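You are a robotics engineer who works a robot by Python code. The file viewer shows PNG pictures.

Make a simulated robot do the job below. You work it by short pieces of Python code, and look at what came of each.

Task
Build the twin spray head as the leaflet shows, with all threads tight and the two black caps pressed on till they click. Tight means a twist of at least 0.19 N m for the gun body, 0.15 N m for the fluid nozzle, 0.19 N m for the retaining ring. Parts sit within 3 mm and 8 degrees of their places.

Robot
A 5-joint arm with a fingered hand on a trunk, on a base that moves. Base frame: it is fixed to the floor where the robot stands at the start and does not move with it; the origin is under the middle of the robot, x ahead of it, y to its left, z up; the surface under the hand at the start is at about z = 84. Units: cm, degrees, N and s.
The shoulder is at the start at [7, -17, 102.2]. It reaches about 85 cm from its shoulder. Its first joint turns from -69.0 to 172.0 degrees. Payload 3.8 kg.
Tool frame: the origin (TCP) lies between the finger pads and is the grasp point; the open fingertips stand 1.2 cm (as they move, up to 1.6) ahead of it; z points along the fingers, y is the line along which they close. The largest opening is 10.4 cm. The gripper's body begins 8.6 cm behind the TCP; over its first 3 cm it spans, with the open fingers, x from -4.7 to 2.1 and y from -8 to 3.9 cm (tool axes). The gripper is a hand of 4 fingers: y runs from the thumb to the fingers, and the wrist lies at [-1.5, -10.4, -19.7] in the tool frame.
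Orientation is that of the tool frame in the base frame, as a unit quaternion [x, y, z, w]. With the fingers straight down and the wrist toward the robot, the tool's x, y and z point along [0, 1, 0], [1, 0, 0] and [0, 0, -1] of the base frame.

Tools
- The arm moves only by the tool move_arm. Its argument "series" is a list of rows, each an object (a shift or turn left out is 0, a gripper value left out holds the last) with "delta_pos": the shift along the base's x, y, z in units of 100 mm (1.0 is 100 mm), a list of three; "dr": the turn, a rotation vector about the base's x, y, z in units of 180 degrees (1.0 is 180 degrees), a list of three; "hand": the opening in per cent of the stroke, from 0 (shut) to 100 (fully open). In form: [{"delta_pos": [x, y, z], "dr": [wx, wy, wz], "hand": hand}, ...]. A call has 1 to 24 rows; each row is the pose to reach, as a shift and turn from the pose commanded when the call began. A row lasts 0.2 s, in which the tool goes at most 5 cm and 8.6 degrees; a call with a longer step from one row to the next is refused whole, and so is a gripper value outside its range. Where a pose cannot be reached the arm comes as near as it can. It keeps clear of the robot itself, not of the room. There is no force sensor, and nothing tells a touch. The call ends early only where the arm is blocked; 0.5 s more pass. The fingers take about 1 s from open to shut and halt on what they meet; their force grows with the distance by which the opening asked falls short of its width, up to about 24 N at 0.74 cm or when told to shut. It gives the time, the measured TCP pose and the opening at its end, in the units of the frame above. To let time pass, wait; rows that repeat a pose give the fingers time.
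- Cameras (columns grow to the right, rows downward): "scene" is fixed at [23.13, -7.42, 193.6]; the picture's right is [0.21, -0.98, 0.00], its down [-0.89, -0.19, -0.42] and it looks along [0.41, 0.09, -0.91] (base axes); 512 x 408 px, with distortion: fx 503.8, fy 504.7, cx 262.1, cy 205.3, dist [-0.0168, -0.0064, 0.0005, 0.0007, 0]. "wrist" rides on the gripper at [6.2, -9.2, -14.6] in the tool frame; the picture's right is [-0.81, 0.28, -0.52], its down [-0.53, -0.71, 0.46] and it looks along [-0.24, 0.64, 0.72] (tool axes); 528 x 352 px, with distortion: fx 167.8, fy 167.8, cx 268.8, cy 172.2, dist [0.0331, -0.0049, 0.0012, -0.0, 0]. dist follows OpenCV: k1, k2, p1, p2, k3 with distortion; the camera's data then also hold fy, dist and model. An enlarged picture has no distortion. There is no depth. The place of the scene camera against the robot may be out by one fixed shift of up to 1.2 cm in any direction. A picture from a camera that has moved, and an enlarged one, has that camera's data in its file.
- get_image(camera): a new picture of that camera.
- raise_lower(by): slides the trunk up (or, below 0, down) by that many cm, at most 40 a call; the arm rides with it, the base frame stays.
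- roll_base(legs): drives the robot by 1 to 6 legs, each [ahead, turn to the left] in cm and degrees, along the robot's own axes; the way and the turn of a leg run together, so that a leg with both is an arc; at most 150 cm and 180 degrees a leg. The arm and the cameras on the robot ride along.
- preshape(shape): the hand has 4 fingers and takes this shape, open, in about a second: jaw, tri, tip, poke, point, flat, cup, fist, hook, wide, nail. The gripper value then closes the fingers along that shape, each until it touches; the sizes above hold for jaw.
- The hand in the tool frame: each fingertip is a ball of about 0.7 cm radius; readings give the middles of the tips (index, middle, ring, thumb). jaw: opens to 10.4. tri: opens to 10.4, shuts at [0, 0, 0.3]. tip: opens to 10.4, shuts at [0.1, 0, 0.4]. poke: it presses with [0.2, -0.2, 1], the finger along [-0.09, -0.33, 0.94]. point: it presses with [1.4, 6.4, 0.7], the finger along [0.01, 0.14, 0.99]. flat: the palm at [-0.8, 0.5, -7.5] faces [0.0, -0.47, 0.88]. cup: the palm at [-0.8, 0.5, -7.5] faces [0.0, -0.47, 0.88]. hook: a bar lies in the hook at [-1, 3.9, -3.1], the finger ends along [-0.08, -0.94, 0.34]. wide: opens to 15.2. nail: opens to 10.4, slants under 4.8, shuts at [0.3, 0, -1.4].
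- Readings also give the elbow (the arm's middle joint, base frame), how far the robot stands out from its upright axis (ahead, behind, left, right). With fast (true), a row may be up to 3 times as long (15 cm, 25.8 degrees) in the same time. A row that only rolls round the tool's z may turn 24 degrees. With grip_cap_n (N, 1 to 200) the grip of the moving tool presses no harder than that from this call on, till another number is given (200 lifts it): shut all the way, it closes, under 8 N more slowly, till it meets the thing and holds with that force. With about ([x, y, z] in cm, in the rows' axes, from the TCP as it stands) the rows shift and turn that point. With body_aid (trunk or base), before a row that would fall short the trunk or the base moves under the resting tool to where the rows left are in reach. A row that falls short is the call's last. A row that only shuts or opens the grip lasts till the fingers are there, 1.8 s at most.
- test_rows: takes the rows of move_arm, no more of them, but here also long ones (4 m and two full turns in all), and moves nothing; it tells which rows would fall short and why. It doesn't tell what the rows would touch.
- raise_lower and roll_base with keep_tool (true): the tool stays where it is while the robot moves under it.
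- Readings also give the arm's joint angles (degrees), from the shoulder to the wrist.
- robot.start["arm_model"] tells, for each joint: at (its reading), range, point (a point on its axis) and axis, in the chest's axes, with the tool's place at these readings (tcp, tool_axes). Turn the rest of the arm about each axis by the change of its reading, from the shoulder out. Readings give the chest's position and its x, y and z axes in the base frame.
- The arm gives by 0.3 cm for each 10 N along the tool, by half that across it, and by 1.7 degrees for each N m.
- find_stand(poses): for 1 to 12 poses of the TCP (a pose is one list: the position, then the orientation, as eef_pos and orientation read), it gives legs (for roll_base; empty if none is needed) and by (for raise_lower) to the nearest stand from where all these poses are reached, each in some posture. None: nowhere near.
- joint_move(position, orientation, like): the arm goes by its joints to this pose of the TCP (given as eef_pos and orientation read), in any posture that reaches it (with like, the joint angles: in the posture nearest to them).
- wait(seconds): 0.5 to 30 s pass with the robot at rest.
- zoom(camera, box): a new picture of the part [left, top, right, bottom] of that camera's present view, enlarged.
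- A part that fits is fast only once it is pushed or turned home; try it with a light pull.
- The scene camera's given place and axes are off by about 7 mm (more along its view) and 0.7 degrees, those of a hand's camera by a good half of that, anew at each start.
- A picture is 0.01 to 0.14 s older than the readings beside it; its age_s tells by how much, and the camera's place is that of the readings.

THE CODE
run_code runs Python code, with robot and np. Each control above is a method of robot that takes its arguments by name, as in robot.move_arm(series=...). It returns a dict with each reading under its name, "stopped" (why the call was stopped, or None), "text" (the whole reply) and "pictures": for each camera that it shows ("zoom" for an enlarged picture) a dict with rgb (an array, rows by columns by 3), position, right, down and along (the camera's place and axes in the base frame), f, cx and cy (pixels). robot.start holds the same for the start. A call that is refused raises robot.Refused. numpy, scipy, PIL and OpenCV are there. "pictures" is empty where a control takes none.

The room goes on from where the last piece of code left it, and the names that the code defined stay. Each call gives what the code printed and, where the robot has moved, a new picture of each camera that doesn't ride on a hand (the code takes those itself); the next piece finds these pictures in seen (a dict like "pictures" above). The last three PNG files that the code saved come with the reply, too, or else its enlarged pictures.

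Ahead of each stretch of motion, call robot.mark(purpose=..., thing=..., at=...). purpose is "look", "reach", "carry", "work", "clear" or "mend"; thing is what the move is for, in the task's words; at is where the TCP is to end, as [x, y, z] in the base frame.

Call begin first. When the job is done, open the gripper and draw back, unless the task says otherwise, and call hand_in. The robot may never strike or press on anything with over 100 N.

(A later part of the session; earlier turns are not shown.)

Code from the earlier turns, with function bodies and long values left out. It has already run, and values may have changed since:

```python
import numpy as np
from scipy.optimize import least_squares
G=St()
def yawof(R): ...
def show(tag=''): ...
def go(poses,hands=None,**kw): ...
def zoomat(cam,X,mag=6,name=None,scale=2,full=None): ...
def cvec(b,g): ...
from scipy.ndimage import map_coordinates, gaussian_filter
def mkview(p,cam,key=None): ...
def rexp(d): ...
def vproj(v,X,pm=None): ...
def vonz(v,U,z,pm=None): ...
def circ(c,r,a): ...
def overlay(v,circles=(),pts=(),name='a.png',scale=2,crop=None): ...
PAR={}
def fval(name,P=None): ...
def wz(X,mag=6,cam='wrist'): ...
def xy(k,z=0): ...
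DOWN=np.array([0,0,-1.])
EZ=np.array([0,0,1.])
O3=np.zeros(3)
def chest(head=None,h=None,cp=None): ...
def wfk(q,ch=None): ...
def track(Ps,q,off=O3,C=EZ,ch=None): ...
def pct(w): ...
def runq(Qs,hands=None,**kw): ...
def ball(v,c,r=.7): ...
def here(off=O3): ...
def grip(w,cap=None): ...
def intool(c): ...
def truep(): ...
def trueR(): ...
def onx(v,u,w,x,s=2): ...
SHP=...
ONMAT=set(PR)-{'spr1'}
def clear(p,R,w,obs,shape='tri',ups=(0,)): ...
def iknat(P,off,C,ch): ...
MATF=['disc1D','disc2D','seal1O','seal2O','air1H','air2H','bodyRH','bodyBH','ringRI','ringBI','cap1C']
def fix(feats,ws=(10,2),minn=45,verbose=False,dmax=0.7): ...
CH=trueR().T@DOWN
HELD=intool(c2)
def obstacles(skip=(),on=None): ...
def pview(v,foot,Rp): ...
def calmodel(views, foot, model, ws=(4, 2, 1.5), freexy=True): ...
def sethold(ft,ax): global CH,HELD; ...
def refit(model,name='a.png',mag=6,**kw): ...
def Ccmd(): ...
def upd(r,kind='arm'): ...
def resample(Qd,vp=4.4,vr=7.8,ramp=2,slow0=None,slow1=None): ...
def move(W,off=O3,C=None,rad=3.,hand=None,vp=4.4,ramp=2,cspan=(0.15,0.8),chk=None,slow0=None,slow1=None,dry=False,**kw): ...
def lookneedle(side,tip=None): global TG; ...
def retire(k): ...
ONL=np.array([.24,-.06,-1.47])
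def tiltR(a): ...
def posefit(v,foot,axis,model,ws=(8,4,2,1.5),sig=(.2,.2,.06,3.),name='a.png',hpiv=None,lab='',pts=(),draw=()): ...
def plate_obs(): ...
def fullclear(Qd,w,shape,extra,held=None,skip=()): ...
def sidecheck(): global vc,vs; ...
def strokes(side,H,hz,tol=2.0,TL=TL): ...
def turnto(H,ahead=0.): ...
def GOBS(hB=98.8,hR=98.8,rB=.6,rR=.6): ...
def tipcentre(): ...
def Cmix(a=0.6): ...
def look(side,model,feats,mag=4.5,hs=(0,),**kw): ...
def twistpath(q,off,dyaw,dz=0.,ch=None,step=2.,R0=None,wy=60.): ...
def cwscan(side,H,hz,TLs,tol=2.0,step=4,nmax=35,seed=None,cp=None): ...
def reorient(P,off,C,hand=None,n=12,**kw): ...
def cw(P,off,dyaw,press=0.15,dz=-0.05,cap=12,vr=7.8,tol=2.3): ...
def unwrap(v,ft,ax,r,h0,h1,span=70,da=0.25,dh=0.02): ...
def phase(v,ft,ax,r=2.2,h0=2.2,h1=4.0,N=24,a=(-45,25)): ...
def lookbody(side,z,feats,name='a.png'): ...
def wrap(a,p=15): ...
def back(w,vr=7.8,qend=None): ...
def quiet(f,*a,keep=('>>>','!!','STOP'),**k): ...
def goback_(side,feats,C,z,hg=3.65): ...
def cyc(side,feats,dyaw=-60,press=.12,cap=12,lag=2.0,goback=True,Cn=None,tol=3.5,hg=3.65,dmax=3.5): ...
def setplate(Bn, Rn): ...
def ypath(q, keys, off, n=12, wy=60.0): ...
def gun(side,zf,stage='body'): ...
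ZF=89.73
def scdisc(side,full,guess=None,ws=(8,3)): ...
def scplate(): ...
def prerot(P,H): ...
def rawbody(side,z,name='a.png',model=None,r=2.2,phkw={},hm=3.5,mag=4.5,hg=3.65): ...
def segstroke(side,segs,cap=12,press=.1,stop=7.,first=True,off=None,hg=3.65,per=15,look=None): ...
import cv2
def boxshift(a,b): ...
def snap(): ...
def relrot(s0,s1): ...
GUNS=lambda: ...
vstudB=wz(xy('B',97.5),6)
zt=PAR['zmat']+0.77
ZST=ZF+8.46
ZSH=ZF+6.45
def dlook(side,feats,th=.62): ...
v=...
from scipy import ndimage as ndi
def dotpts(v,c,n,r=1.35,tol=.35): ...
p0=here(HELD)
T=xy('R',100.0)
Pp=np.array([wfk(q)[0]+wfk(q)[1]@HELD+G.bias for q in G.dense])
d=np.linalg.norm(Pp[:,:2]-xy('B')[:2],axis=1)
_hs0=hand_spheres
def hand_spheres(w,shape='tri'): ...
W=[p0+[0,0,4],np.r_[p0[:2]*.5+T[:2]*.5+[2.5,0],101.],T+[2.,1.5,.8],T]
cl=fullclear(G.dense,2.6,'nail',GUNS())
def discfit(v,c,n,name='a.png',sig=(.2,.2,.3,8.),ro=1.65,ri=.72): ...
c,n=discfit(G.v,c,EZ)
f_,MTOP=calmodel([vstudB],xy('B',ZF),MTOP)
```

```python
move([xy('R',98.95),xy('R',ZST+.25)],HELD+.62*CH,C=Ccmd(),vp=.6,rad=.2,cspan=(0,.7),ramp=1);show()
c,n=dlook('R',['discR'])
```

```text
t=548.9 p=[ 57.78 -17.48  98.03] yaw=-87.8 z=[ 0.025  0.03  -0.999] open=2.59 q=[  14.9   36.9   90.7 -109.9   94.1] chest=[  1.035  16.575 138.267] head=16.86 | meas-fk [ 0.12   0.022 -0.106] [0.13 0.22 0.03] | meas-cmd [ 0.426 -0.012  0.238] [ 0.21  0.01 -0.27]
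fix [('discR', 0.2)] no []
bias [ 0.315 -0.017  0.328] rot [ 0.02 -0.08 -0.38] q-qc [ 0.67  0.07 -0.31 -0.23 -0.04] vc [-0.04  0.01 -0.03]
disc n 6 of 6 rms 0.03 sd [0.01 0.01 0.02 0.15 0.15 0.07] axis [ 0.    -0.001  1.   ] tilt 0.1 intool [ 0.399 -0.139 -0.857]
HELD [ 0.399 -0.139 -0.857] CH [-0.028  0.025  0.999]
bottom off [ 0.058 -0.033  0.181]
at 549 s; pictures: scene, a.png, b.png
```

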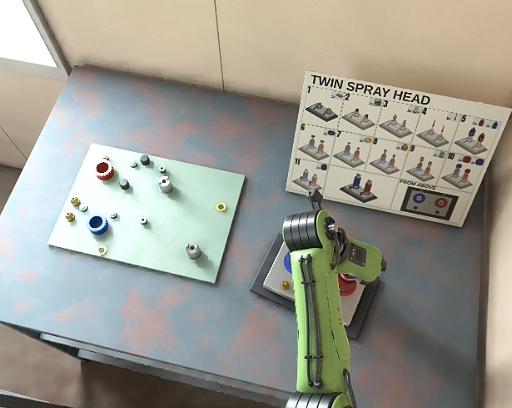

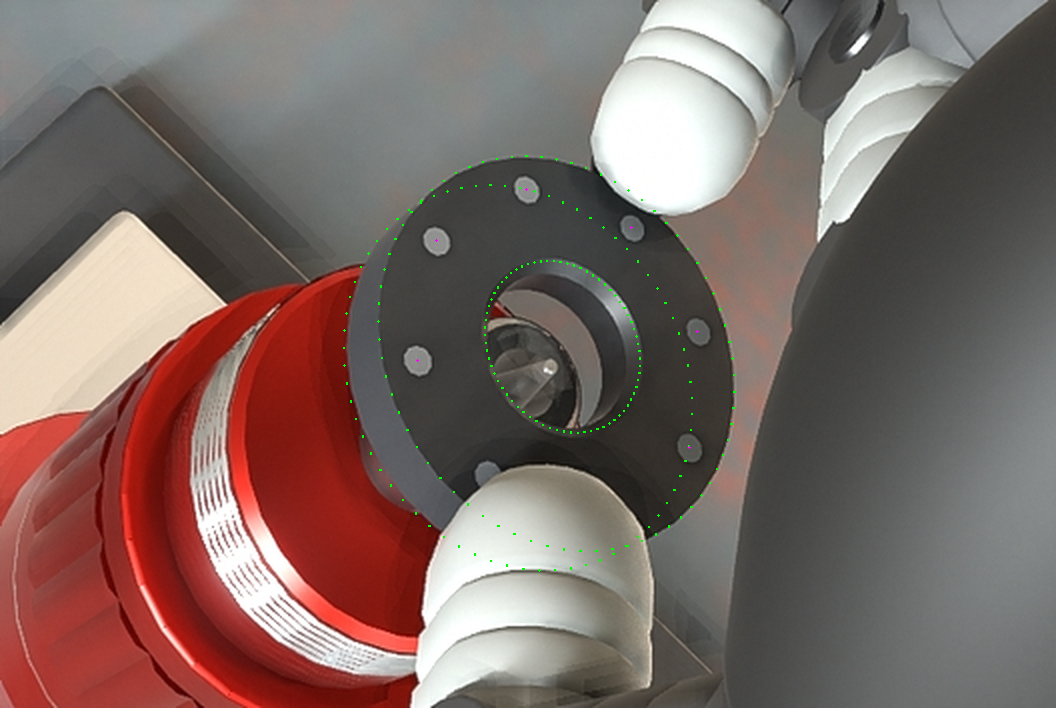

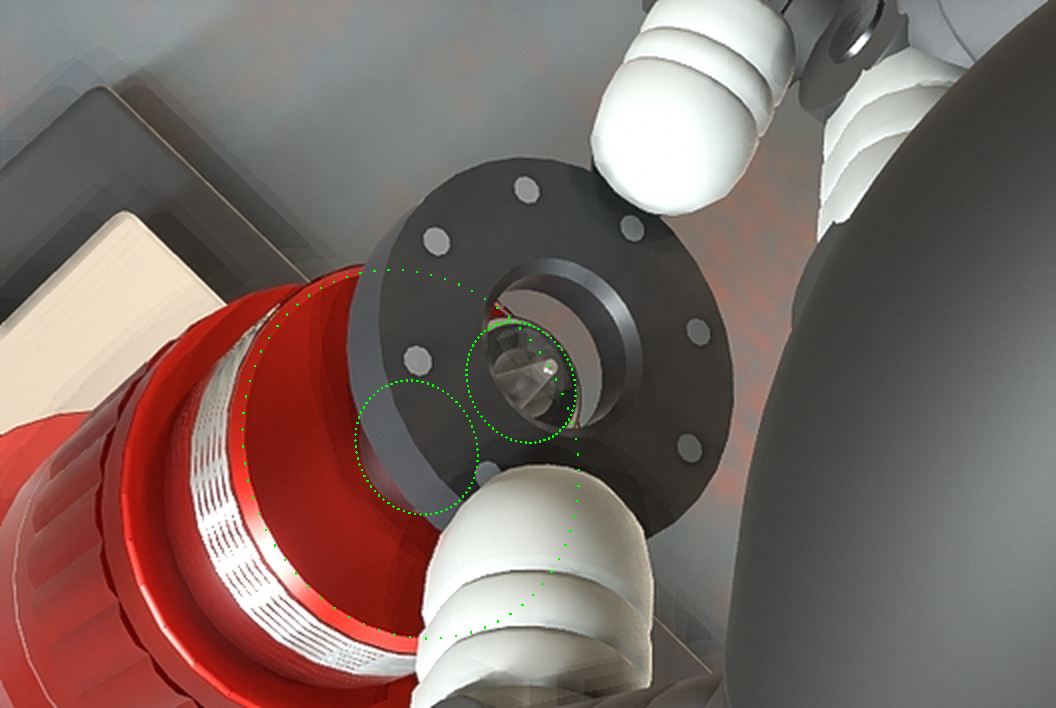

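```python
move([xy('R',ZST+.05),xy('R',ZSH+.5)],HELD+.62*CH,vp=.35,rad=.05);show()
c,n=dlook('R',['discR'])
if c[2]<ZST-.5:
    robot.mark(purpose='clear',thing='black disc',at=[float(x) for x in G.p+[0,0,4]])
    go([G.cmd],[pct(3.9)]);print(G.st['opening'])
    fix(['discR']);c=xy('R',ZSH+.66);v=wz(c,6);c,n=discfit(v,c,EZ,name='b.png');print('disc on R',(c-xy('R',ZSH)).round(3))
```

```text
t=550.5 p=[ 57.55 -17.51  96.47] yaw=-84.1 z=[ 0.027  0.029 -0.999] open=2.59 q=[  12.7   36.6   90.3 -105.6   92.2] chest=[  1.043  16.573 138.265] head=16.86 | meas-fk [0.006 0.03  0.031] [ 0.08 -0.09 -0.07] | meas-cmd [ 0.243 -0.048  0.368] [ 0.06 -0.16 -0.3 ]
fix [('discR', 0.3)] no []
bias [ 0.239 -0.045  0.416] rot [ 0.04 -0.05 -0.39] q-qc [ 0.57  0.12 -0.21 -0.33 -0.13] vc [ 0.01 -0.   -0.05]
disc n 6 of 6 rms 0.11 sd [0.01 0.01 0.02 0.13 0.12 0.06] axis [-0.184 -0.011  0.983] tilt 10.6 intool [ 0.416 -0.137 -0.884]
HELD [ 0.416 -0.137 -0.884] CH [0.157 0.033 0.987]
bottom off [ 0.056 -0.025 -1.384]
4.0
fix [('discR', 0.2)] no []
bias [ 0.239 -0.029  0.36 ] rot [ 0.1  -0.04 -0.38] q-qc [ 0.57  0.12 -0.21 -0.33 -0.03] vc [ 0.   -0.01 -0.06]
disc n 5 of 5 rms 0.04 sd [0.   0.01 0.02 0.18 0.16 0.07] axis [-0.002  0.     1.   ] tilt 0.1 intool [ 0.459 -0.112 -0.368]
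disc on R [ 0.001 -0.022  0.664]
at 552 s; pictures: scene, a.png, b.png
```

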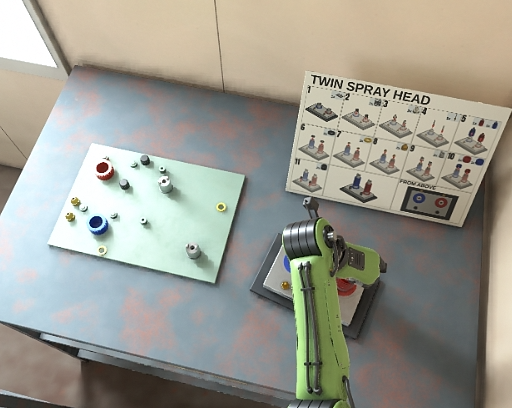

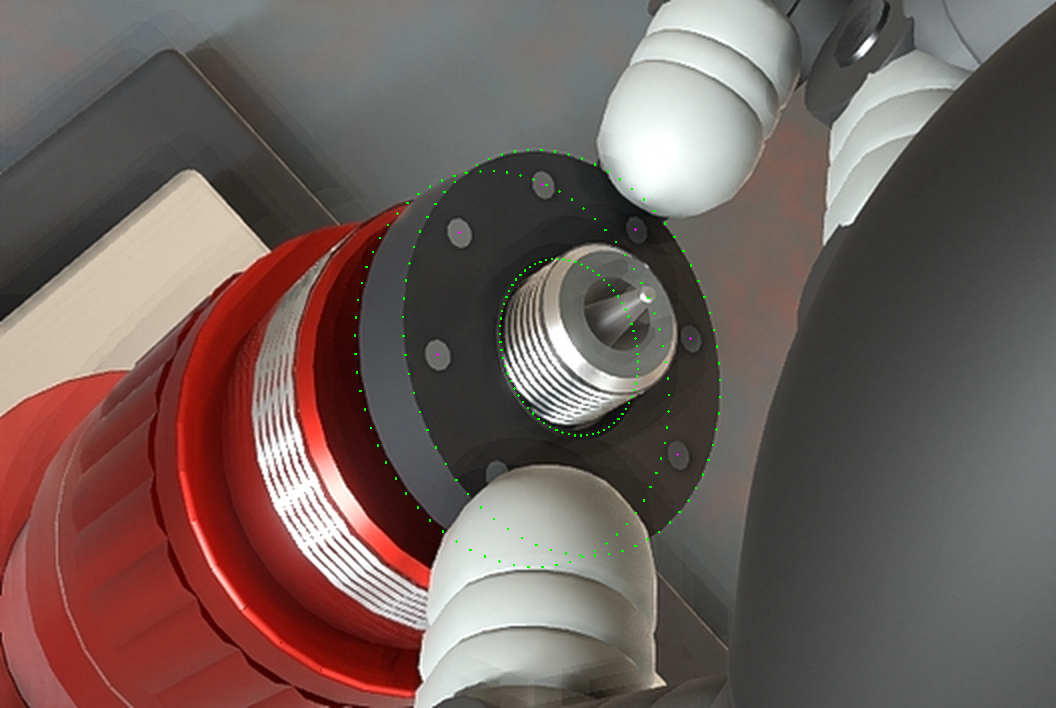

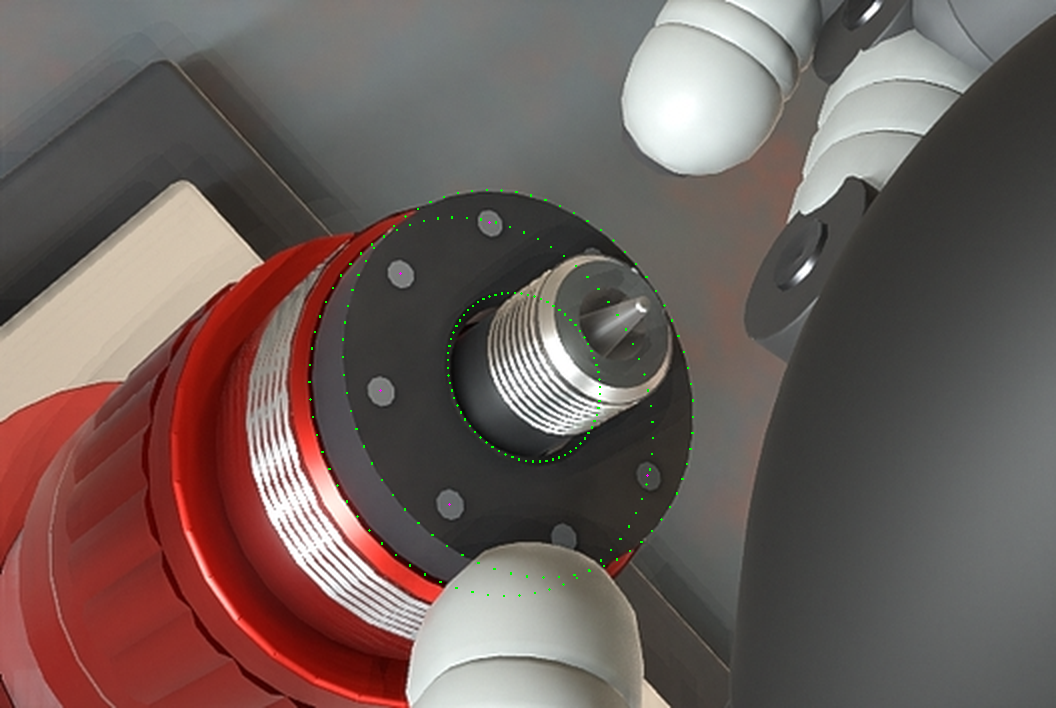

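```python
def gun(side,zf,extra=()):
    x,y=xy(side)[:2];o=[(2.25,4.95),(1.87,6.5),(.62,8.5),(.15,9.0)]+TOP.get(side,[])
    return [('gun'+side,x,y,r,zf+h) for r,h in o]
TOP={'B':[(1.65,7.1)],'R':[(1.65,7.1)]}
Pd=xy('seal1',zt)
robot.mark(purpose='reach',thing='yellow seal',at=[float(x) for x in Pd-[0,0,1.47]])
p0=here(ONL)
W=[p0+[0,0,3.2],np.r_[p0[:2]*.55+Pd[:2]*.45+[1.5,0],101.2],Pd+[0,0,5],Pd+[0,0,1.2]]
Qs=move(W,ONL,C=EZ,rad=2.5,dry=True,slow0=(1,1.2),slow1=(1,1.),cspan=(0,.3));cl=fullclear(G.dense,3.9,'nail',GUNS());print(cl,len(Qs))
assert cl['gunR'][0]>.1 and cl.get('gunB',(9,))[0]>.8
G.bias=np.array([.24,0,.42])
move(W,ONL,C=EZ,rad=2.5,slow0=(1,1.2),slow1=(1,1.),cspan=(0,.3),hand=[pct(3.9)]*6+[pct(3.15)]);show()
fix(['seal1O','air2H','air1H']);print(here(ONL)-Pd)
v=wz(fval('seal1O')[0],6);overlay(v,[fval('seal1O'),(fval('seal1O')[0],.7)],name='a.png');vseal=v
```

```text
{'gunR': (0.46, 0.0), 'seal1': (1.0, 0.99), 'gunB': (1.27, 0.3), 'table': (1.34, 0.99)} 18
 t=555.8 p=[71.05 12.94 85.1 ] yaw=5.5 z=[-0.003  0.003 -1.   ] open=3.17 q=[ 32.9   6.7  49.2 -45.7   9.6] chest=[  1.118  16.577 138.263] head=16.86 | meas-fk [-0.084  0.101 -0.025] [0.03 0.11 0.01] | meas-cmd [-0.026  0.041  0.274] [ 0.15  0.17 -0.32]
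fix [('seal1O', 0.1), ('air2H', 0.1)] no ['air1H']
bias [-0.003 -0.051  0.29 ] rot [ 0.05  0.09 -0.45] q-qc [-0.16  0.09  0.91 -0.81  0.37] vc [-0.02 -0.1   0.06]
[-0.243 -0.051  1.07 ]
at 556 s; pictures: scene, a.png
```

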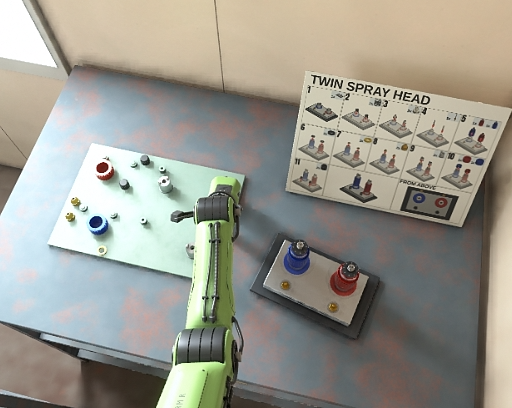

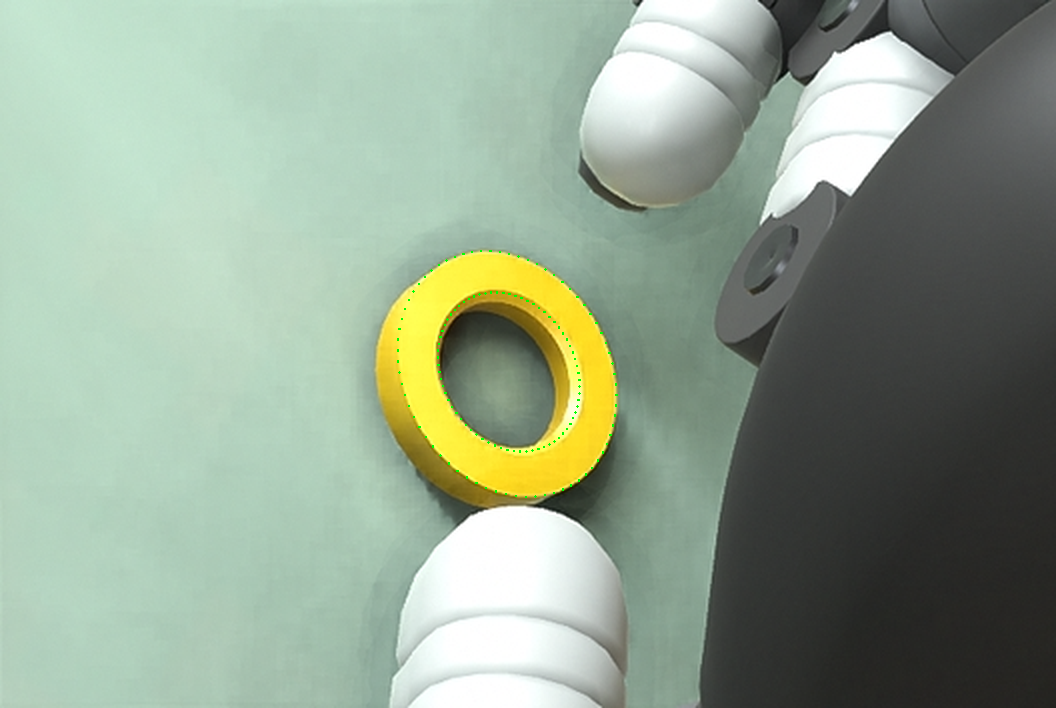

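```python
MS=[[.37,1.08,(-88,88),None],[0.,1.08,(100,260),None],[.37,.715,(110,250),None],[0.05,.64,(-60,60),None]]
fs_,MS=calmodel([vseal],xy('seal1',PAR['zmat']+.08),MS,freexy=False);print(MS)
posefit(vseal,fs_,EZ,MS,ws=(2,1.5),name='b.png')
G.bias=np.array([.12,-.03,.37])
move([Pd+[0,0,.55],Pd-[0,0,.08]],ONL,vp=.5,rad=.2,slow1=(.5,.35));show()
fix(['seal1O']);it=intool(fval('seal1O')[0]);print(it)
if abs(it[0]-.22)<.17 and abs(it[1])<.35 and it[2]<-.93:
    grip(0,5)
    retire('seal1');ONMAT.discard('seal1');MATF.remove('seal1O')
    robot.mark(purpose='carry',thing='yellow seal',at=[float(x) for x in xy('B',96.2)])
    p0=G.cmd[0]+G.cmd[1]@ONL
    runq(track([p0+[0,0,z] for z in(.4,1.0,1.8,2.6,3.0)],G.qc,ONL,G.cmd[1].T@DOWN));show();print(G.st['fingertips'])
    T_=np.array(G.st['fingertips']);c=truep()+trueR()@[it[0],(T_[0,1]+T_[3,1])/2,-.6];v=wz(c,6);ft,ax=posefit(v,c,EZ,MS,ws=(12,6,3,1.5),sig=(.2,.2,.15,6));sethold(ft,ax)
```

```text
[[np.float64(0.37), np.float64(1.08), (-88, 88), None], [np.float64(-0.021), np.float64(1.081), (100, 260), None], [np.float64(0.423), np.float64(0.743), (110, 250), None], [np.float64(0.052), np.float64(0.647), (-60, 60), None]]
 moved [ 0.001 -0.001 -0.002] piv [ 0.002 -0.    -0.002] axis [0.002 0.002 1.   ] tilt 0.2 inliers [60, 50, 49, 60] []
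 t=557.0 p=[71.52 12.99 84.07] yaw=5.8 z=[ 0.003  0.    -1.   ] open=3.19 q=[ 34.6   6.6  44.  -42.    9.1] chest=[  1.125  16.578 138.266] head=16.86 | meas-fk [ 0.005  0.12  -0.037] [-0.05 -0.04  0.02] | meas-cmd [0.323 0.06  0.474] [ 0.01 -0.16 -0.22]
fix [('seal1O', 0.2)] no []
bias [0.189 0.034 0.58 ] rot [ 0.06 -0.14 -0.27] q-qc [ 0.28  0.13  0.5  -0.67  0.2 ] vc [ 0.02  0.05 -0.06]
[ 0.185 -0.133 -1.014]
opening 2.18 [[0.29, 1.62, -1.37], [-0.91, -0.41, -4.68], [-2.52, -0.71, -5.64], [0.22, -1.91, -1.52]]
 t=559.2 p=[71.51 12.87 86.83] yaw=5.4 z=[ 0.001  0.001 -1.   ] open=1.48 q=[ 32.7   6.9  53.1 -49.4   9.7] chest=[  1.088  16.575 138.262] head=16.86 | meas-fk [ 0.105  0.042 -0.036] [ 0.08 -0.09  0.02] | meas-cmd [ 0.315 -0.059  0.234] [ 0.08 -0.08 -0.22]
[[0.29, 1.42, -1.27], [-0.89, -0.35, -5.67], [-2.43, -0.58, -6.3], [0.25, -1.68, -1.5]]
 moved [ 0.083  0.091 -0.173] piv [ 0.087  0.118 -0.174] axis [0.017 0.133 0.991] tilt 7.7 inliers [53, 37, 26, 60] []
HELD [ 0.268 -0.039 -0.427] CH [-0.13  -0.03   0.991]
at 559 s; pictures: scene, b.png, a.png
```

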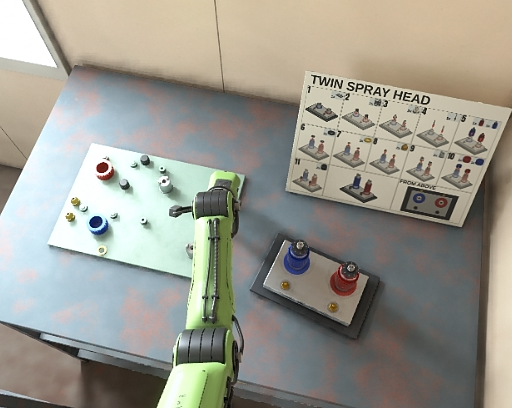

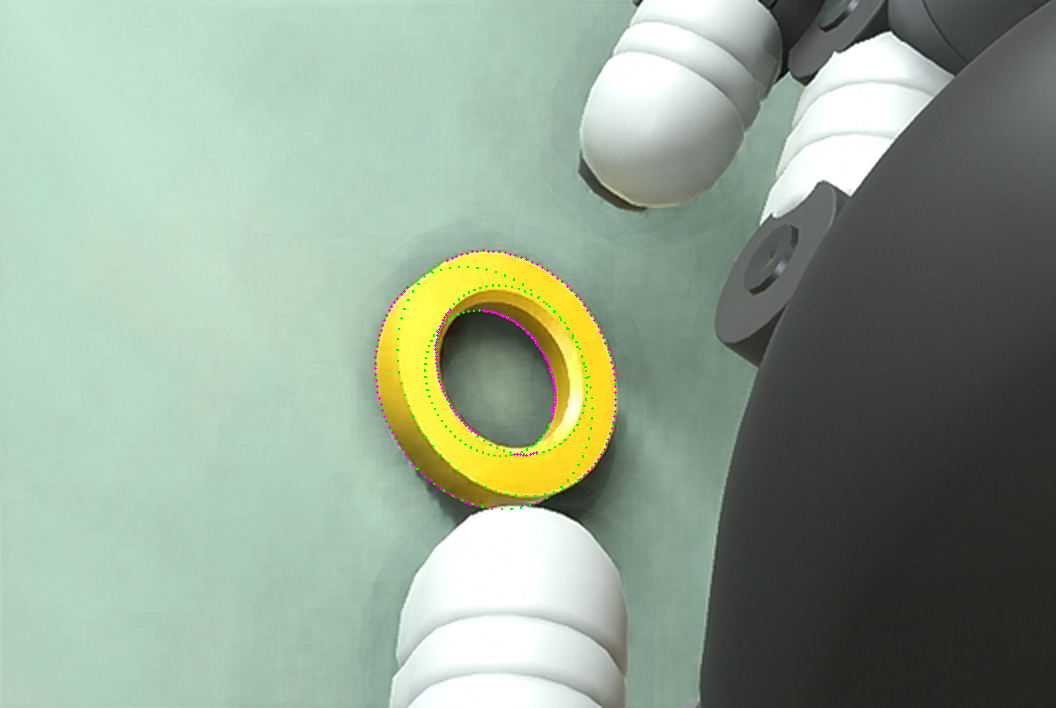

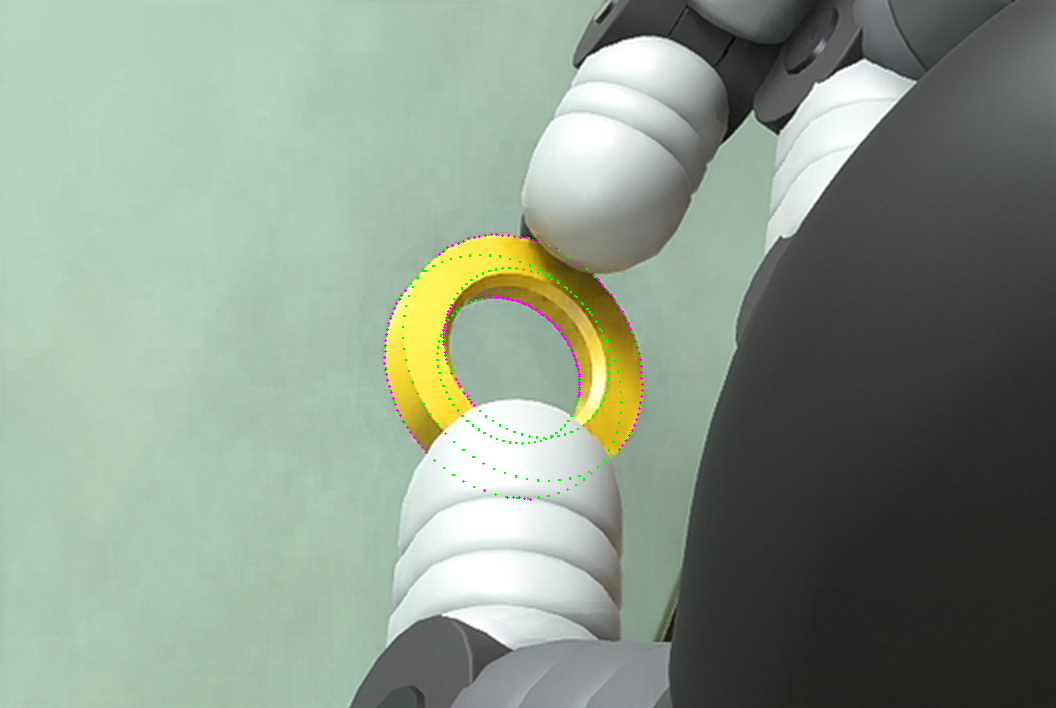

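```python
def slook(side,feats,name='a.png',model=None,zref=None,**kw):
    fix(feats);ft,ax=refit(model or MS,name=name,**{'ws':(12,6,3,1.5),'sig':(.15,.15,.12,5),**kw})
    print('bottom off',(ft-xy(side,ZST if zref is None else zref)).round(3));return ft,ax
G.bias=np.array([.22,-.02,.3])
p0=here(HELD);T=xy('B',99.35)
W=[p0+[0,0,4],np.r_[p0[:2]*.3+T[:2]*.7,100.3],T+[0,0,.6],T]
move(W,HELD,C=Ccmd(),rad=4,dry=True,vp=3.5);cl=fullclear(G.dense,1.6,'nail',GUNS());print(cl,G.dense[-1])
move(W,HELD,C=Ccmd(),rad=4,vp=3.5);show()
ft,ax=slook('B',['discB','discR'])
```

```text
{'gunB': (1.02, 0.99), 'table': (3.05, 0.0)} [  7.362  31.098 105.999 -88.865  65.852]
 t=562.1 p=[60.33 -6.76 98.99] yaw=-43.8 z=[ 0.114  0.074 -0.991] open=1.48 q=[  7.7  31.2 106.3 -89.5  66. ] chest=[  1.083  16.585 138.264] head=16.86 | meas-fk [-0.037  0.032  0.025] [0.04 0.02 0.03] | meas-cmd [0.037 0.043 0.397] [ 0.06 -0.11 -0.27]
fix [('discB', 0.2)] no ['discR']
bias [0.072 0.065 0.439] rot [-0.04 -0.17 -0.4 ] q-qc [ 0.34  0.1   0.3  -0.64  0.15] vc [-0.02  0.11 -0.03]
 moved [-0.     0.009 -0.003] piv [ 0.001  0.01  -0.003] axis [0.003 0.004 1.   ] tilt 0.3 inliers [51, 32, 25, 60] []
HELD [ 0.275 -0.046 -0.424] CH [-0.137 -0.031  0.99 ]
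bottom off [-0.148  0.097  1.296]
at 562 s; pictures: scene, a.png
```

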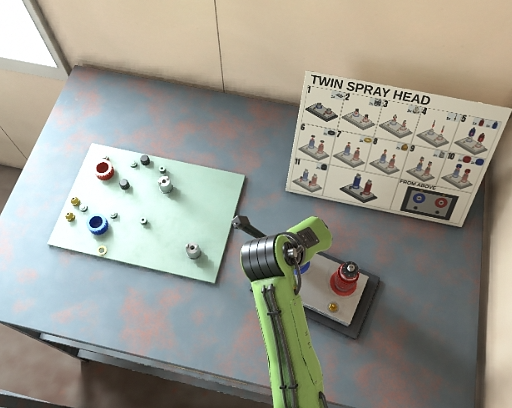

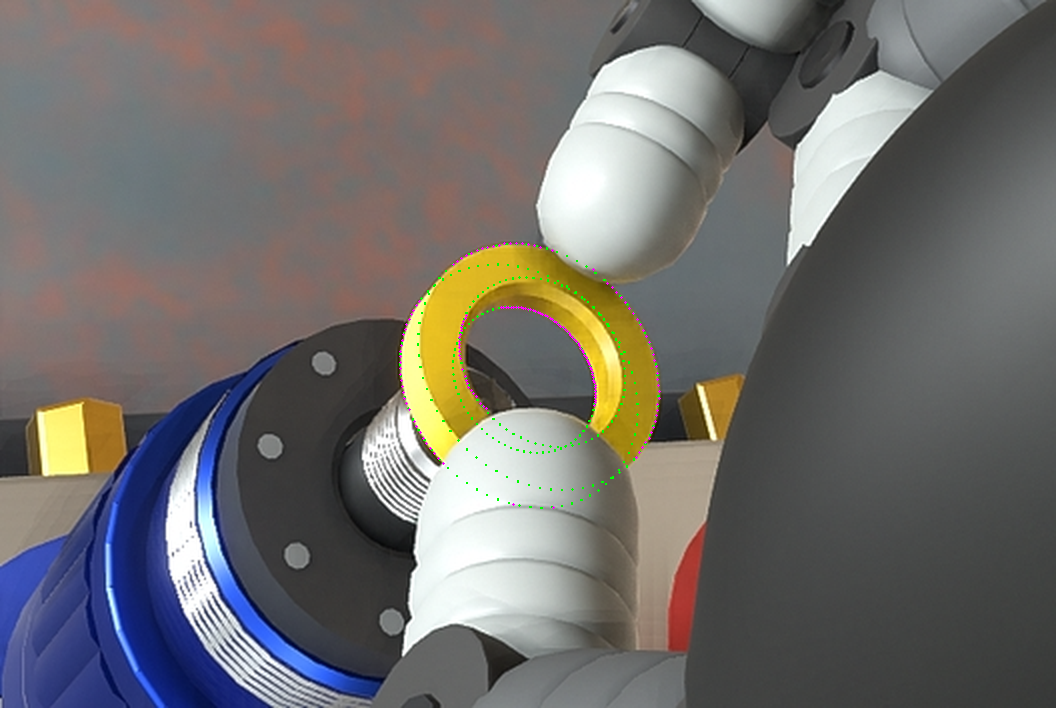

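```python
move([xy('B',98.9),xy('B',ZST+.22)],HELD,C=Ccmd(),vp=.5,rad=.2,cspan=(0,.7),ramp=1);show()
ft,ax=slook('B',['discB'],ws=(4,2,1.5),name='b.png')
if np.linalg.norm((ft-xy('B'))[:2])<.1:
    move([xy('B',ZST+.05),xy('B',ZST-.75)],HELD,vp=.25,rad=.05);show()
    ft,ax=slook('B',['discB'],ws=(8,4,2,1.5))
```

```text
t=563.3 p=[60.52 -6.87 97.74] yaw=-43.4 z=[ 0.113  0.077 -0.991] open=1.48 q=[  7.3  30.9 104.3 -86.9  65.7] chest=[  1.072  16.595 138.265] head=16.86 | meas-fk [-0.096  0.082 -0.073] [-0.01 -0.02 -0.07] | meas-cmd [0.076 0.029 0.225] [-0.11  0.07 -0.32]
fix [('discB', 0.2)] no []
bias [0.14  0.019 0.258] rot [-0.15  0.22 -0.25] q-qc [ 0.58  0.05 -0.12 -0.6  -0.17] vc [-0.07 -0.03  0.  ]
 moved [-0.001 -0.017 -0.007] piv [-0.001 -0.016 -0.007] axis [0.006 0.006 1.   ] tilt 0.5 inliers [51, 32, 21, 59] []
HELD [ 0.261 -0.035 -0.418] CH [-0.139 -0.028  0.99 ]
bottom off [ 0.068 -0.064  0.032]
 t=564.9 p=[60.52 -6.89 97.03] yaw=-42.7 z=[ 0.108  0.082 -0.991] open=1.45 q=[  6.8  30.5 103.3 -85.3  65.4] chest=[  1.06   16.602 138.267] head=16.86 | meas-fk [-0.031 -0.033  0.083] [ 0.04 -0.01  0.03] | meas-cmd [ 0.138 -0.053  0.297] [ 0.12  0.29 -0.56]
fix [('discB', 0.3)] no []
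bias [0.203 0.003 0.28 ] rot [ 0.03  0.24 -0.61] q-qc [ 0.73 -0.09 -0.33 -0.83  0.02] vc [-0.    0.04  0.03]
 moved [-0.036  0.054 -0.011] piv [-0.044  0.062 -0.011] axis [-0.035  0.043  0.998] tilt 3.2 inliers [51, 39, 30, 8] []
HELD [ 0.274 -0.098 -0.407] CH [-0.141  0.03   0.99 ]
bottom off [ 0.03   0.038 -0.74 ]
at 565 s; pictures: scene, b.png, a.png
```

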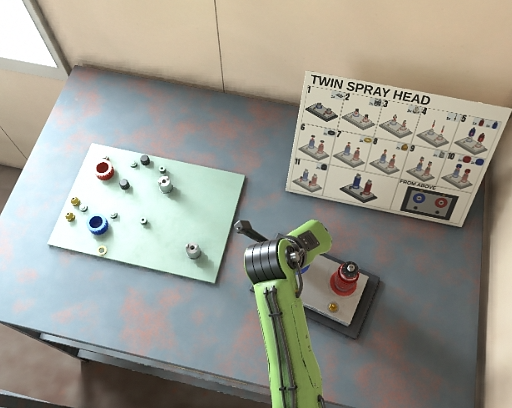

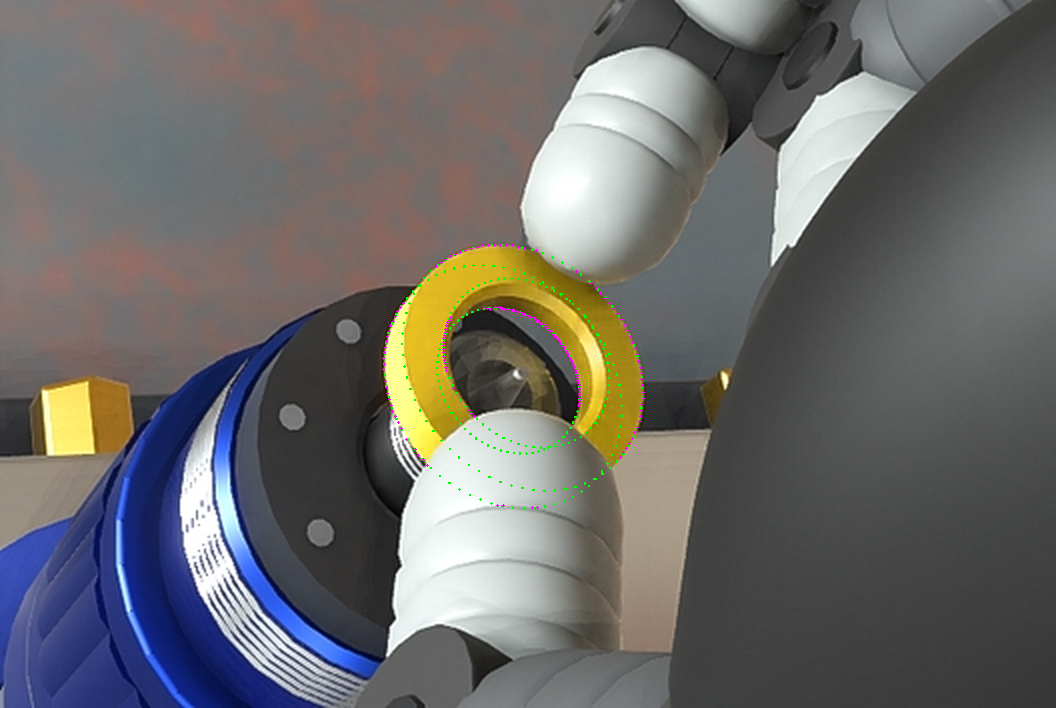

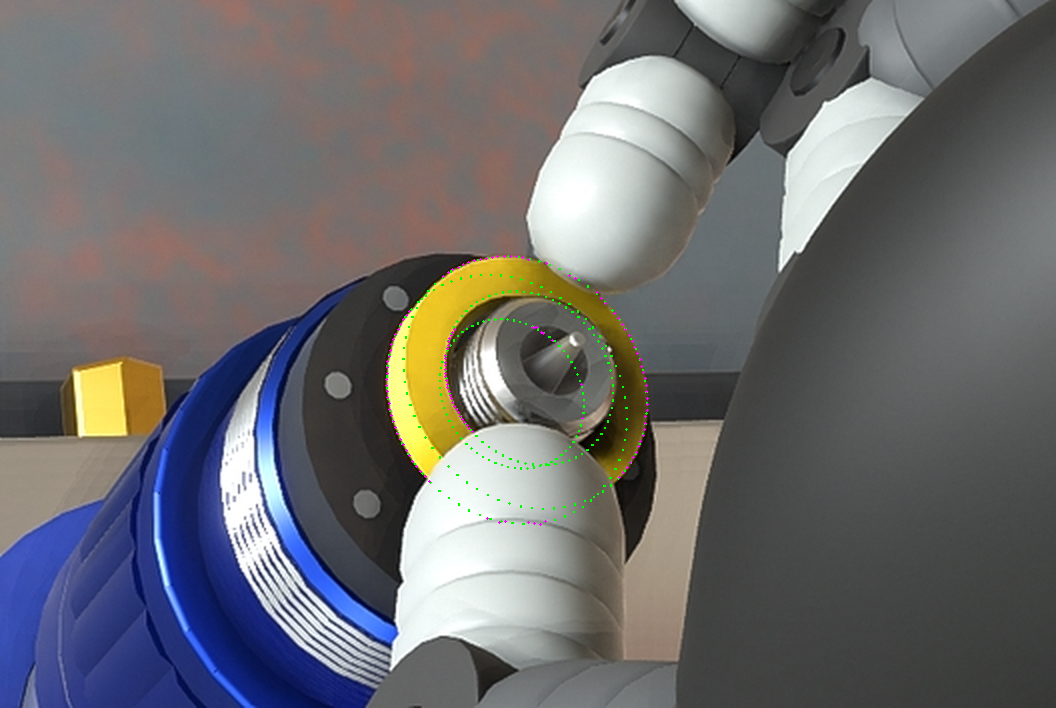

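```python
robot.mark(purpose='clear',thing='yellow seal',at=[float(x) for x in G.p+[0,0,3]])
go([G.cmd],[pct(3.0)]);print(G.st['opening'])
fix(['discB']);f0=xy('B',ZSH+.66);v=wz(f0,6);ft,ax=posefit(v,f0,EZ,MS[:3],ws=(8,4,2,1.5),sig=(.05,.05,.3,4));print('seal on B',(ft-xy('B',ZSH)).round(3))
TOP['B']=[(1.65,7.1),(1.08,7.5)]
Pd=xy('seal2',zt)
for H in (16.86,12,22):
  for b,g in ((0,0),(0,4),(0,-4)):
    ch=chest(H);q=iknat(Pd-[.2,0,.45],ONL,cvec(b,g),ch)
    if q is not None: p,R=wfk(q,ch);print(H,b,g,round(yawof(R)),q.round(0),clear(p+[.2,0,.45],R,3.0,obstacles(skip=('seal2',)),'nail',(0,1,2,4)))
SC2=robot.get_image(camera='scene')['pictures']['scene'];v=mkview(zoomat('scene',Pd,6,full=SC2),'scene')
overlay(v,[(xy('seal2',PAR['zmat']+.08),r) for r in(1.08,1.5,2,2.5)],name='b.png')
```

```text
2.95
fix [('discB', 0.2)] no []
bias [ 0.21  -0.033  0.254] rot [ 0.01  0.21 -0.61] q-qc [ 0.73  0.01 -0.33 -0.73  0.12] vc [-0.01  0.04  0.01]
 moved [ 0.015 -0.012 -0.053] piv [ 0.012 -0.009 -0.053] axis [-0.012  0.013  1.   ] tilt 1.0 inliers [38, 37, 57] []
seal on B [ 0.015 -0.012  0.607]
16.86 0 0 45 [ 22. -17.  61. -50. -27.] (-0.2779691340526249, 'ringB')
16.86 0 4 51 [ 22. -17.  61. -50. -34.] (0.152324052007473, 'ringB')
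16.86 0 -4 39 [ 21. -17.  62. -49. -19.] (-0.6450755714210603, 'ringB')
12 0 0 47 [ 24. -20.  55. -48. -32.] (-0.1512362873453721, 'ringB')
12 0 4 53 [ 24. -21.  55. -48. -39.] (0.2945697979596712, 'ringB')
12 0 -4 41 [ 24. -20.  55. -48. -25.] (-0.5491581246052797, 'ringB')
22 0 0 43 [ 19. -13.  67. -51. -20.] (-0.40547693208477653, 'ringB')
22 0 4 48 [ 19. -13.  67. -51. -27.] (0.0051937025707821105, 'ringB')
22 0 -4 37 [ 19. -12.  67. -51. -13.] (-0.7349881417021135, 'ringB')
at 566 s; pictures: scene, a.png, b.png
```

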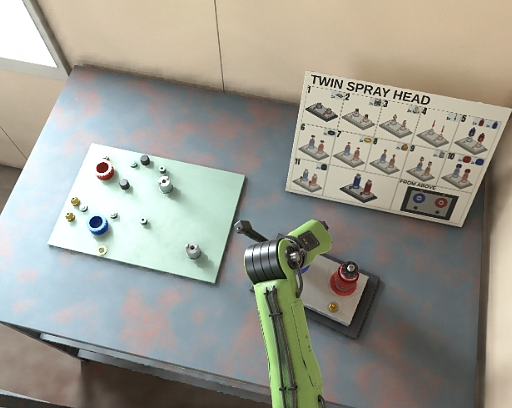

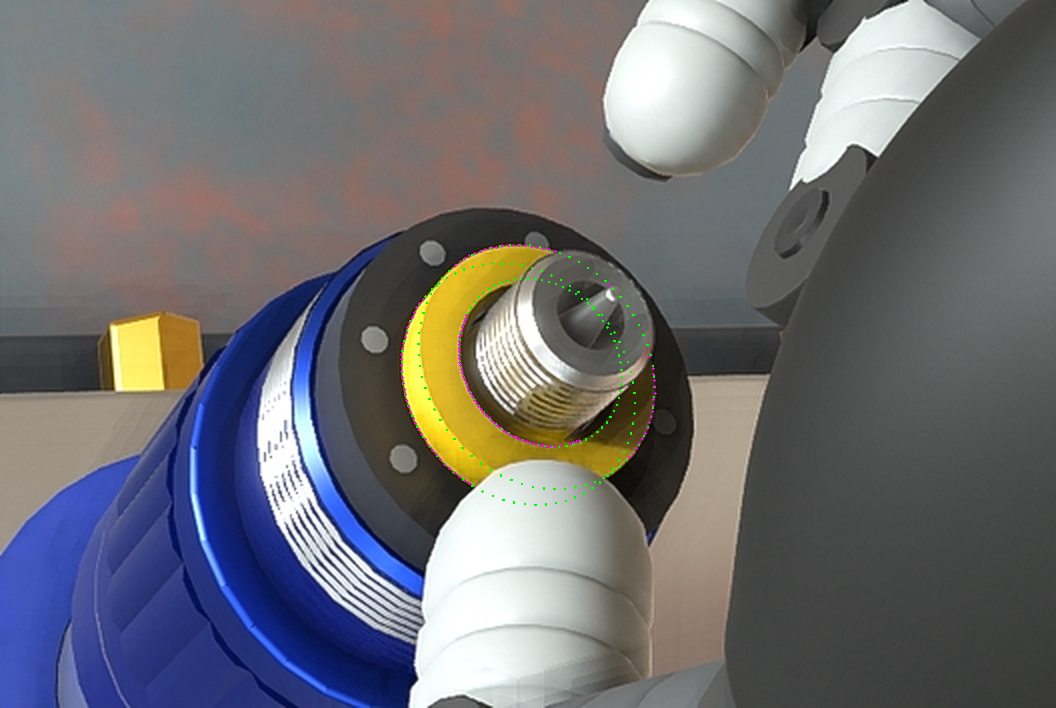

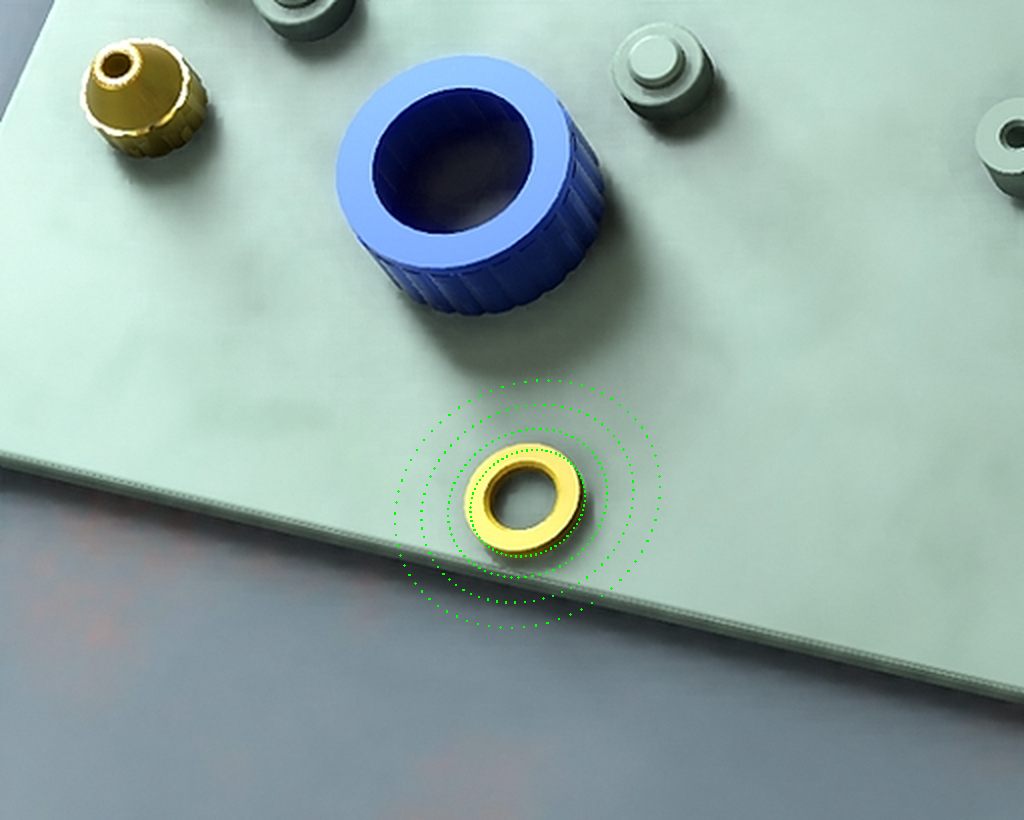

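```python
v=wz(truep()+trueR()@[.6,3.5,-3.5],5)
T_=np.array(G.st['fingertips']);print(T_)
S_=hand_spheres(2.95,'nail')
overlay(v,[],[ball(v,truep()+trueR()@s[:3],s[3]) for s in S_[[0,5,11,17]]],'a.png')
```

```text
[[ 0.23  2.2  -1.35]
 [-0.84 -0.42 -4.74]
 [-2.64 -0.68 -5.62]
 [ 0.21 -2.5  -1.37]]
at 566 s; pictures: a.png
```

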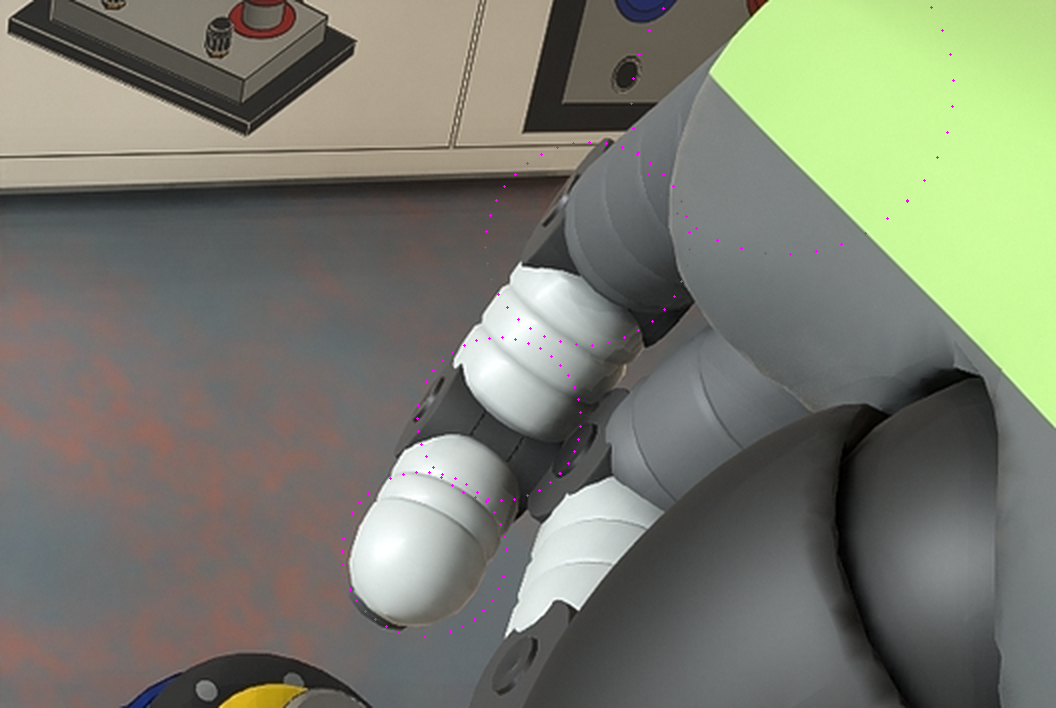

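```python
for u,w in((428,400),(555,205)):
    for dx in(.6,.75):
        x=1.
        for it in range(6): X=onx(v,u,w,x);x=.23+.168*(-1.35-X[2])+dx
        print(u,w,dx,X.round(2))
def hand_spheres(w,shape='tri'):
    S_=_hs0(w,shape)
    if shape!='nail' or w>4.8: return S_
    t=w/2+.75;ch=[[((.22,t,-1.4),.8),((.4,t+1.45,-2.3),.85),((.7,5.+.45*(t-2.2),-4.1),.95),((1.3,2.8,-7.7),1.2)],[((.2,-t,-1.5),.85),((.1,-t-1.9,-2.6),1.),((.2,-t-2.4,-5.6),1.4),((.4,-3.5,-9.5),1.9)]]
    N=[np.r_[np.array(a)*(1-s)+np.array(b)*s,ra*(1-s)+rb*s] for c in ch for (a,ra),(b,rb) in zip(c[:-1],c[1:]) for s in np.linspace(0,1,6)]
    return np.r_[N,S_[36:]]
SHP['rin']=[(2.33,2.42)]
for H,h in ((16.86,138.3),(16.86,144),(16.86,148),(13,138.3)):
  for b,g in ((0,0),(0,5),(0,8),(0,11),(1.5,8),(-1.5,8)):
    ch=chest(H,h);q=iknat(Pd+[0,0,.12]-[.2,0,.45],ONL,cvec(b,g),ch)
    if q is not None:
        p,R=wfk(q,ch);qr=iknat(xy('R',99.8),ONL,cvec(b,g),ch)
        print(H,h,b,g,round(yawof(R)),q.round(0),np.round(clear(p+[.2,0,.45],R,2.8,obstacles(skip=('seal2',)),'nail',(0,1,2,4))[0],2),None if qr is None else qr.round(0))
```

```text
428 400 0.6 [ 0.93  3.65 -1.91]
428 400 0.75 [ 1.17  3.06 -2.5 ]
555 205 0.6 [ 1.33  4.44 -4.35]
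555 205 0.75 [ 1.56  3.81 -4.82]
16.86 138.3 0 0 45 [ 22. -17.  61. -50. -27.] -0.32 [  12.   38.   94. -106.   86.]
16.86 138.3 0 5 52 [ 22. -17.  62. -50. -35.] 0.26 [  13.   38.   94. -105.   76.]
16.86 138.3 0 8 56 [ 21. -17.  62. -49. -40.] 0.61 [  12.   38.   94. -103.   69.]
16.86 138.3 0 11 60 [ 21. -18.  62. -49. -45.] 0.93 [  11.   39.   95. -102.   62.]
16.86 138.3 1.5 8 58 [ 22. -17.  61. -51. -41.] 0.72 [  15.   38.   91. -106.   72.]
16.86 138.3 -1.5 8 54 [ 20. -18.  63. -48. -39.] 0.52 [  10.   39.   96. -100.   67.]
16.86 144 0 0 42 [ 26. -15.  43. -35. -23.] -0.48 [  6.  37.  90. -90.  80.]
16.86 144 0 5 49 [ 26. -16.  43. -35. -32.] 0.08 [  7.  37.  90. -89.  70.]
16.86 144 0 8 53 [ 26. -16.  43. -34. -37.] 0.42 [  6.  37.  90. -88.  63.]
16.86 144 0 11 57 [ 25. -16.  44. -34. -42.] 0.75 [  6.  37.  90. -86.  57.]
16.86 144 1.5 8 55 [ 27. -16.  42. -36. -38.] 0.51 [  9.  36.  88. -91.  66.]
16.86 144 -1.5 8 52 [ 24. -16.  44. -33. -36.] 0.35 [  4.  38.  92. -85.  61.]
13 138.3 0 0 47 [ 24. -20.  57. -49. -31.] -0.21 [ 12.  35.  97. -97.  71.]
13 138.3 0 5 54 [ 23. -20.  57. -49. -40.] 0.38 [ 12.  35.  97. -96.  61.]
13 138.3 0 8 58 [ 23. -20.  57. -48. -45.] 0.74 [ 12.  35.  97. -95.  55.]
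13 138.3 0 11 61 [ 23. -21.  58. -48. -50.] 1.0 [ 12.  36.  97. -94.  48.]
13 138.3 1.5 8 60 [ 24. -20.  56. -50. -46.] 0.86 [ 14.  35.  95. -98.  56.]
13 138.3 -1.5 8 56 [ 22. -20.  58. -47. -44.] 0.63 [ 10.  36.  98. -93.  53.]
at 566 s; pictures: none, as the robot has not moved
```

```python
robot.mark(purpose='reach',thing='yellow seal',at=[float(x) for x in Pd-[0,0,1.47]])
Cs2=cvec(0,6.5)
p0=here(ONL)
W=[p0+[0,0,3.0],np.r_[p0[:2]*.55+Pd[:2]*.45,100.],Pd+[-.5,-.3,6],Pd+[-.1,0,1.4]]
Qs=move(W,ONL,C=Cs2,rad=2.5,dry=True,slow0=(1,1.2),slow1=(1.5,1.),cspan=(.1,.8));cl=fullclear(G.dense,3.0,'nail',GUNS());print(cl,len(Qs))
assert min(v[0] for v in cl.values())>.25
G.bias=np.array([.12,0,.36])
move(W,ONL,C=Cs2,rad=2.5,slow0=(1,1.2),slow1=(1.5,1.),cspan=(.1,.8),hand=[pct(3.0)]*5+[pct(2.65)]);show()
fix(['seal2O','ringBI','ringRI']);print(here(ONL)-Pd)
v=wz(fval('seal2O')[0]+[1,1,1],3.5);overlay(v,[fval('seal2O')],name='a.png')
```

```text
{'gunB': (0.68, 0.0), 'ringB': (0.88, 1.0), 'seal2': (0.98, 1.0), 'table': (1.64, 1.0)} 20
!! time_s: 569.6
eef_pos: [56.7, 25.46, 93.73]
orientation: [0.43, 0.902, -0.02, 0.043]
opening: 2.75
shape: nail
fingertips: [[0.2, 2.12, -1.44], [-0.84, -0.42, -4.74], [-2.46, -0.7, -5.46], [0.2, -2.14, -1.45]]
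joint angles: [14.6, -9.7, 0.0, 95.3, 0.0, -73.6, -24.6]
elbow: [21.97, 11.06, 106.47]
out of reach, approached as far as the arm can: row 14 (row 14: the arm would meet the robot's body; short by 2.4 cm and 5.0 degrees)
joints allow a turn about the tool's z of: [0.0, 0.0]
trunk travel left (down, up): [-83.5, 10.5]
robot x, y, heading: [1.31, 16.42, 16.6]
stands out: [61.7, 27.2, 30.9, 30.9]
chest position: [1.09, 16.63, 138.25]
chest axes: [[0.957, 0.29, 0.0001], [-0.29, 0.957, 0.0006], [0.0001, -0.0005, 1.0]]
 t=569.6 p=[56.7  25.46 93.73] yaw=39.0 z=[ 0.06  -0.073 -0.996] open=2.75 q=[ 14.6  -9.7  95.3 -73.6 -24.6] chest=[  1.082  16.622 138.267] head=16.86 | meas-fk [-0.028 -0.088 -0.027] [-0.01  0.15  0.05] | meas-cmd [0. 0. 0.] [0. 0. 0.]
fix [('seal2O', 0.1), ('ringBI', 0.2), ('ringRI', 0.1)] no []
bias [0.068 0.059 0.067] rot [ 0.07 -0.16 -0.12] q-qc [ -6.35   8.07  30.18 -20.71  14.04] vc [ 0.02 -0.03 -0.05]
[  1.261 -11.337   9.722]
at 570 s; pictures: scene, a.png
```

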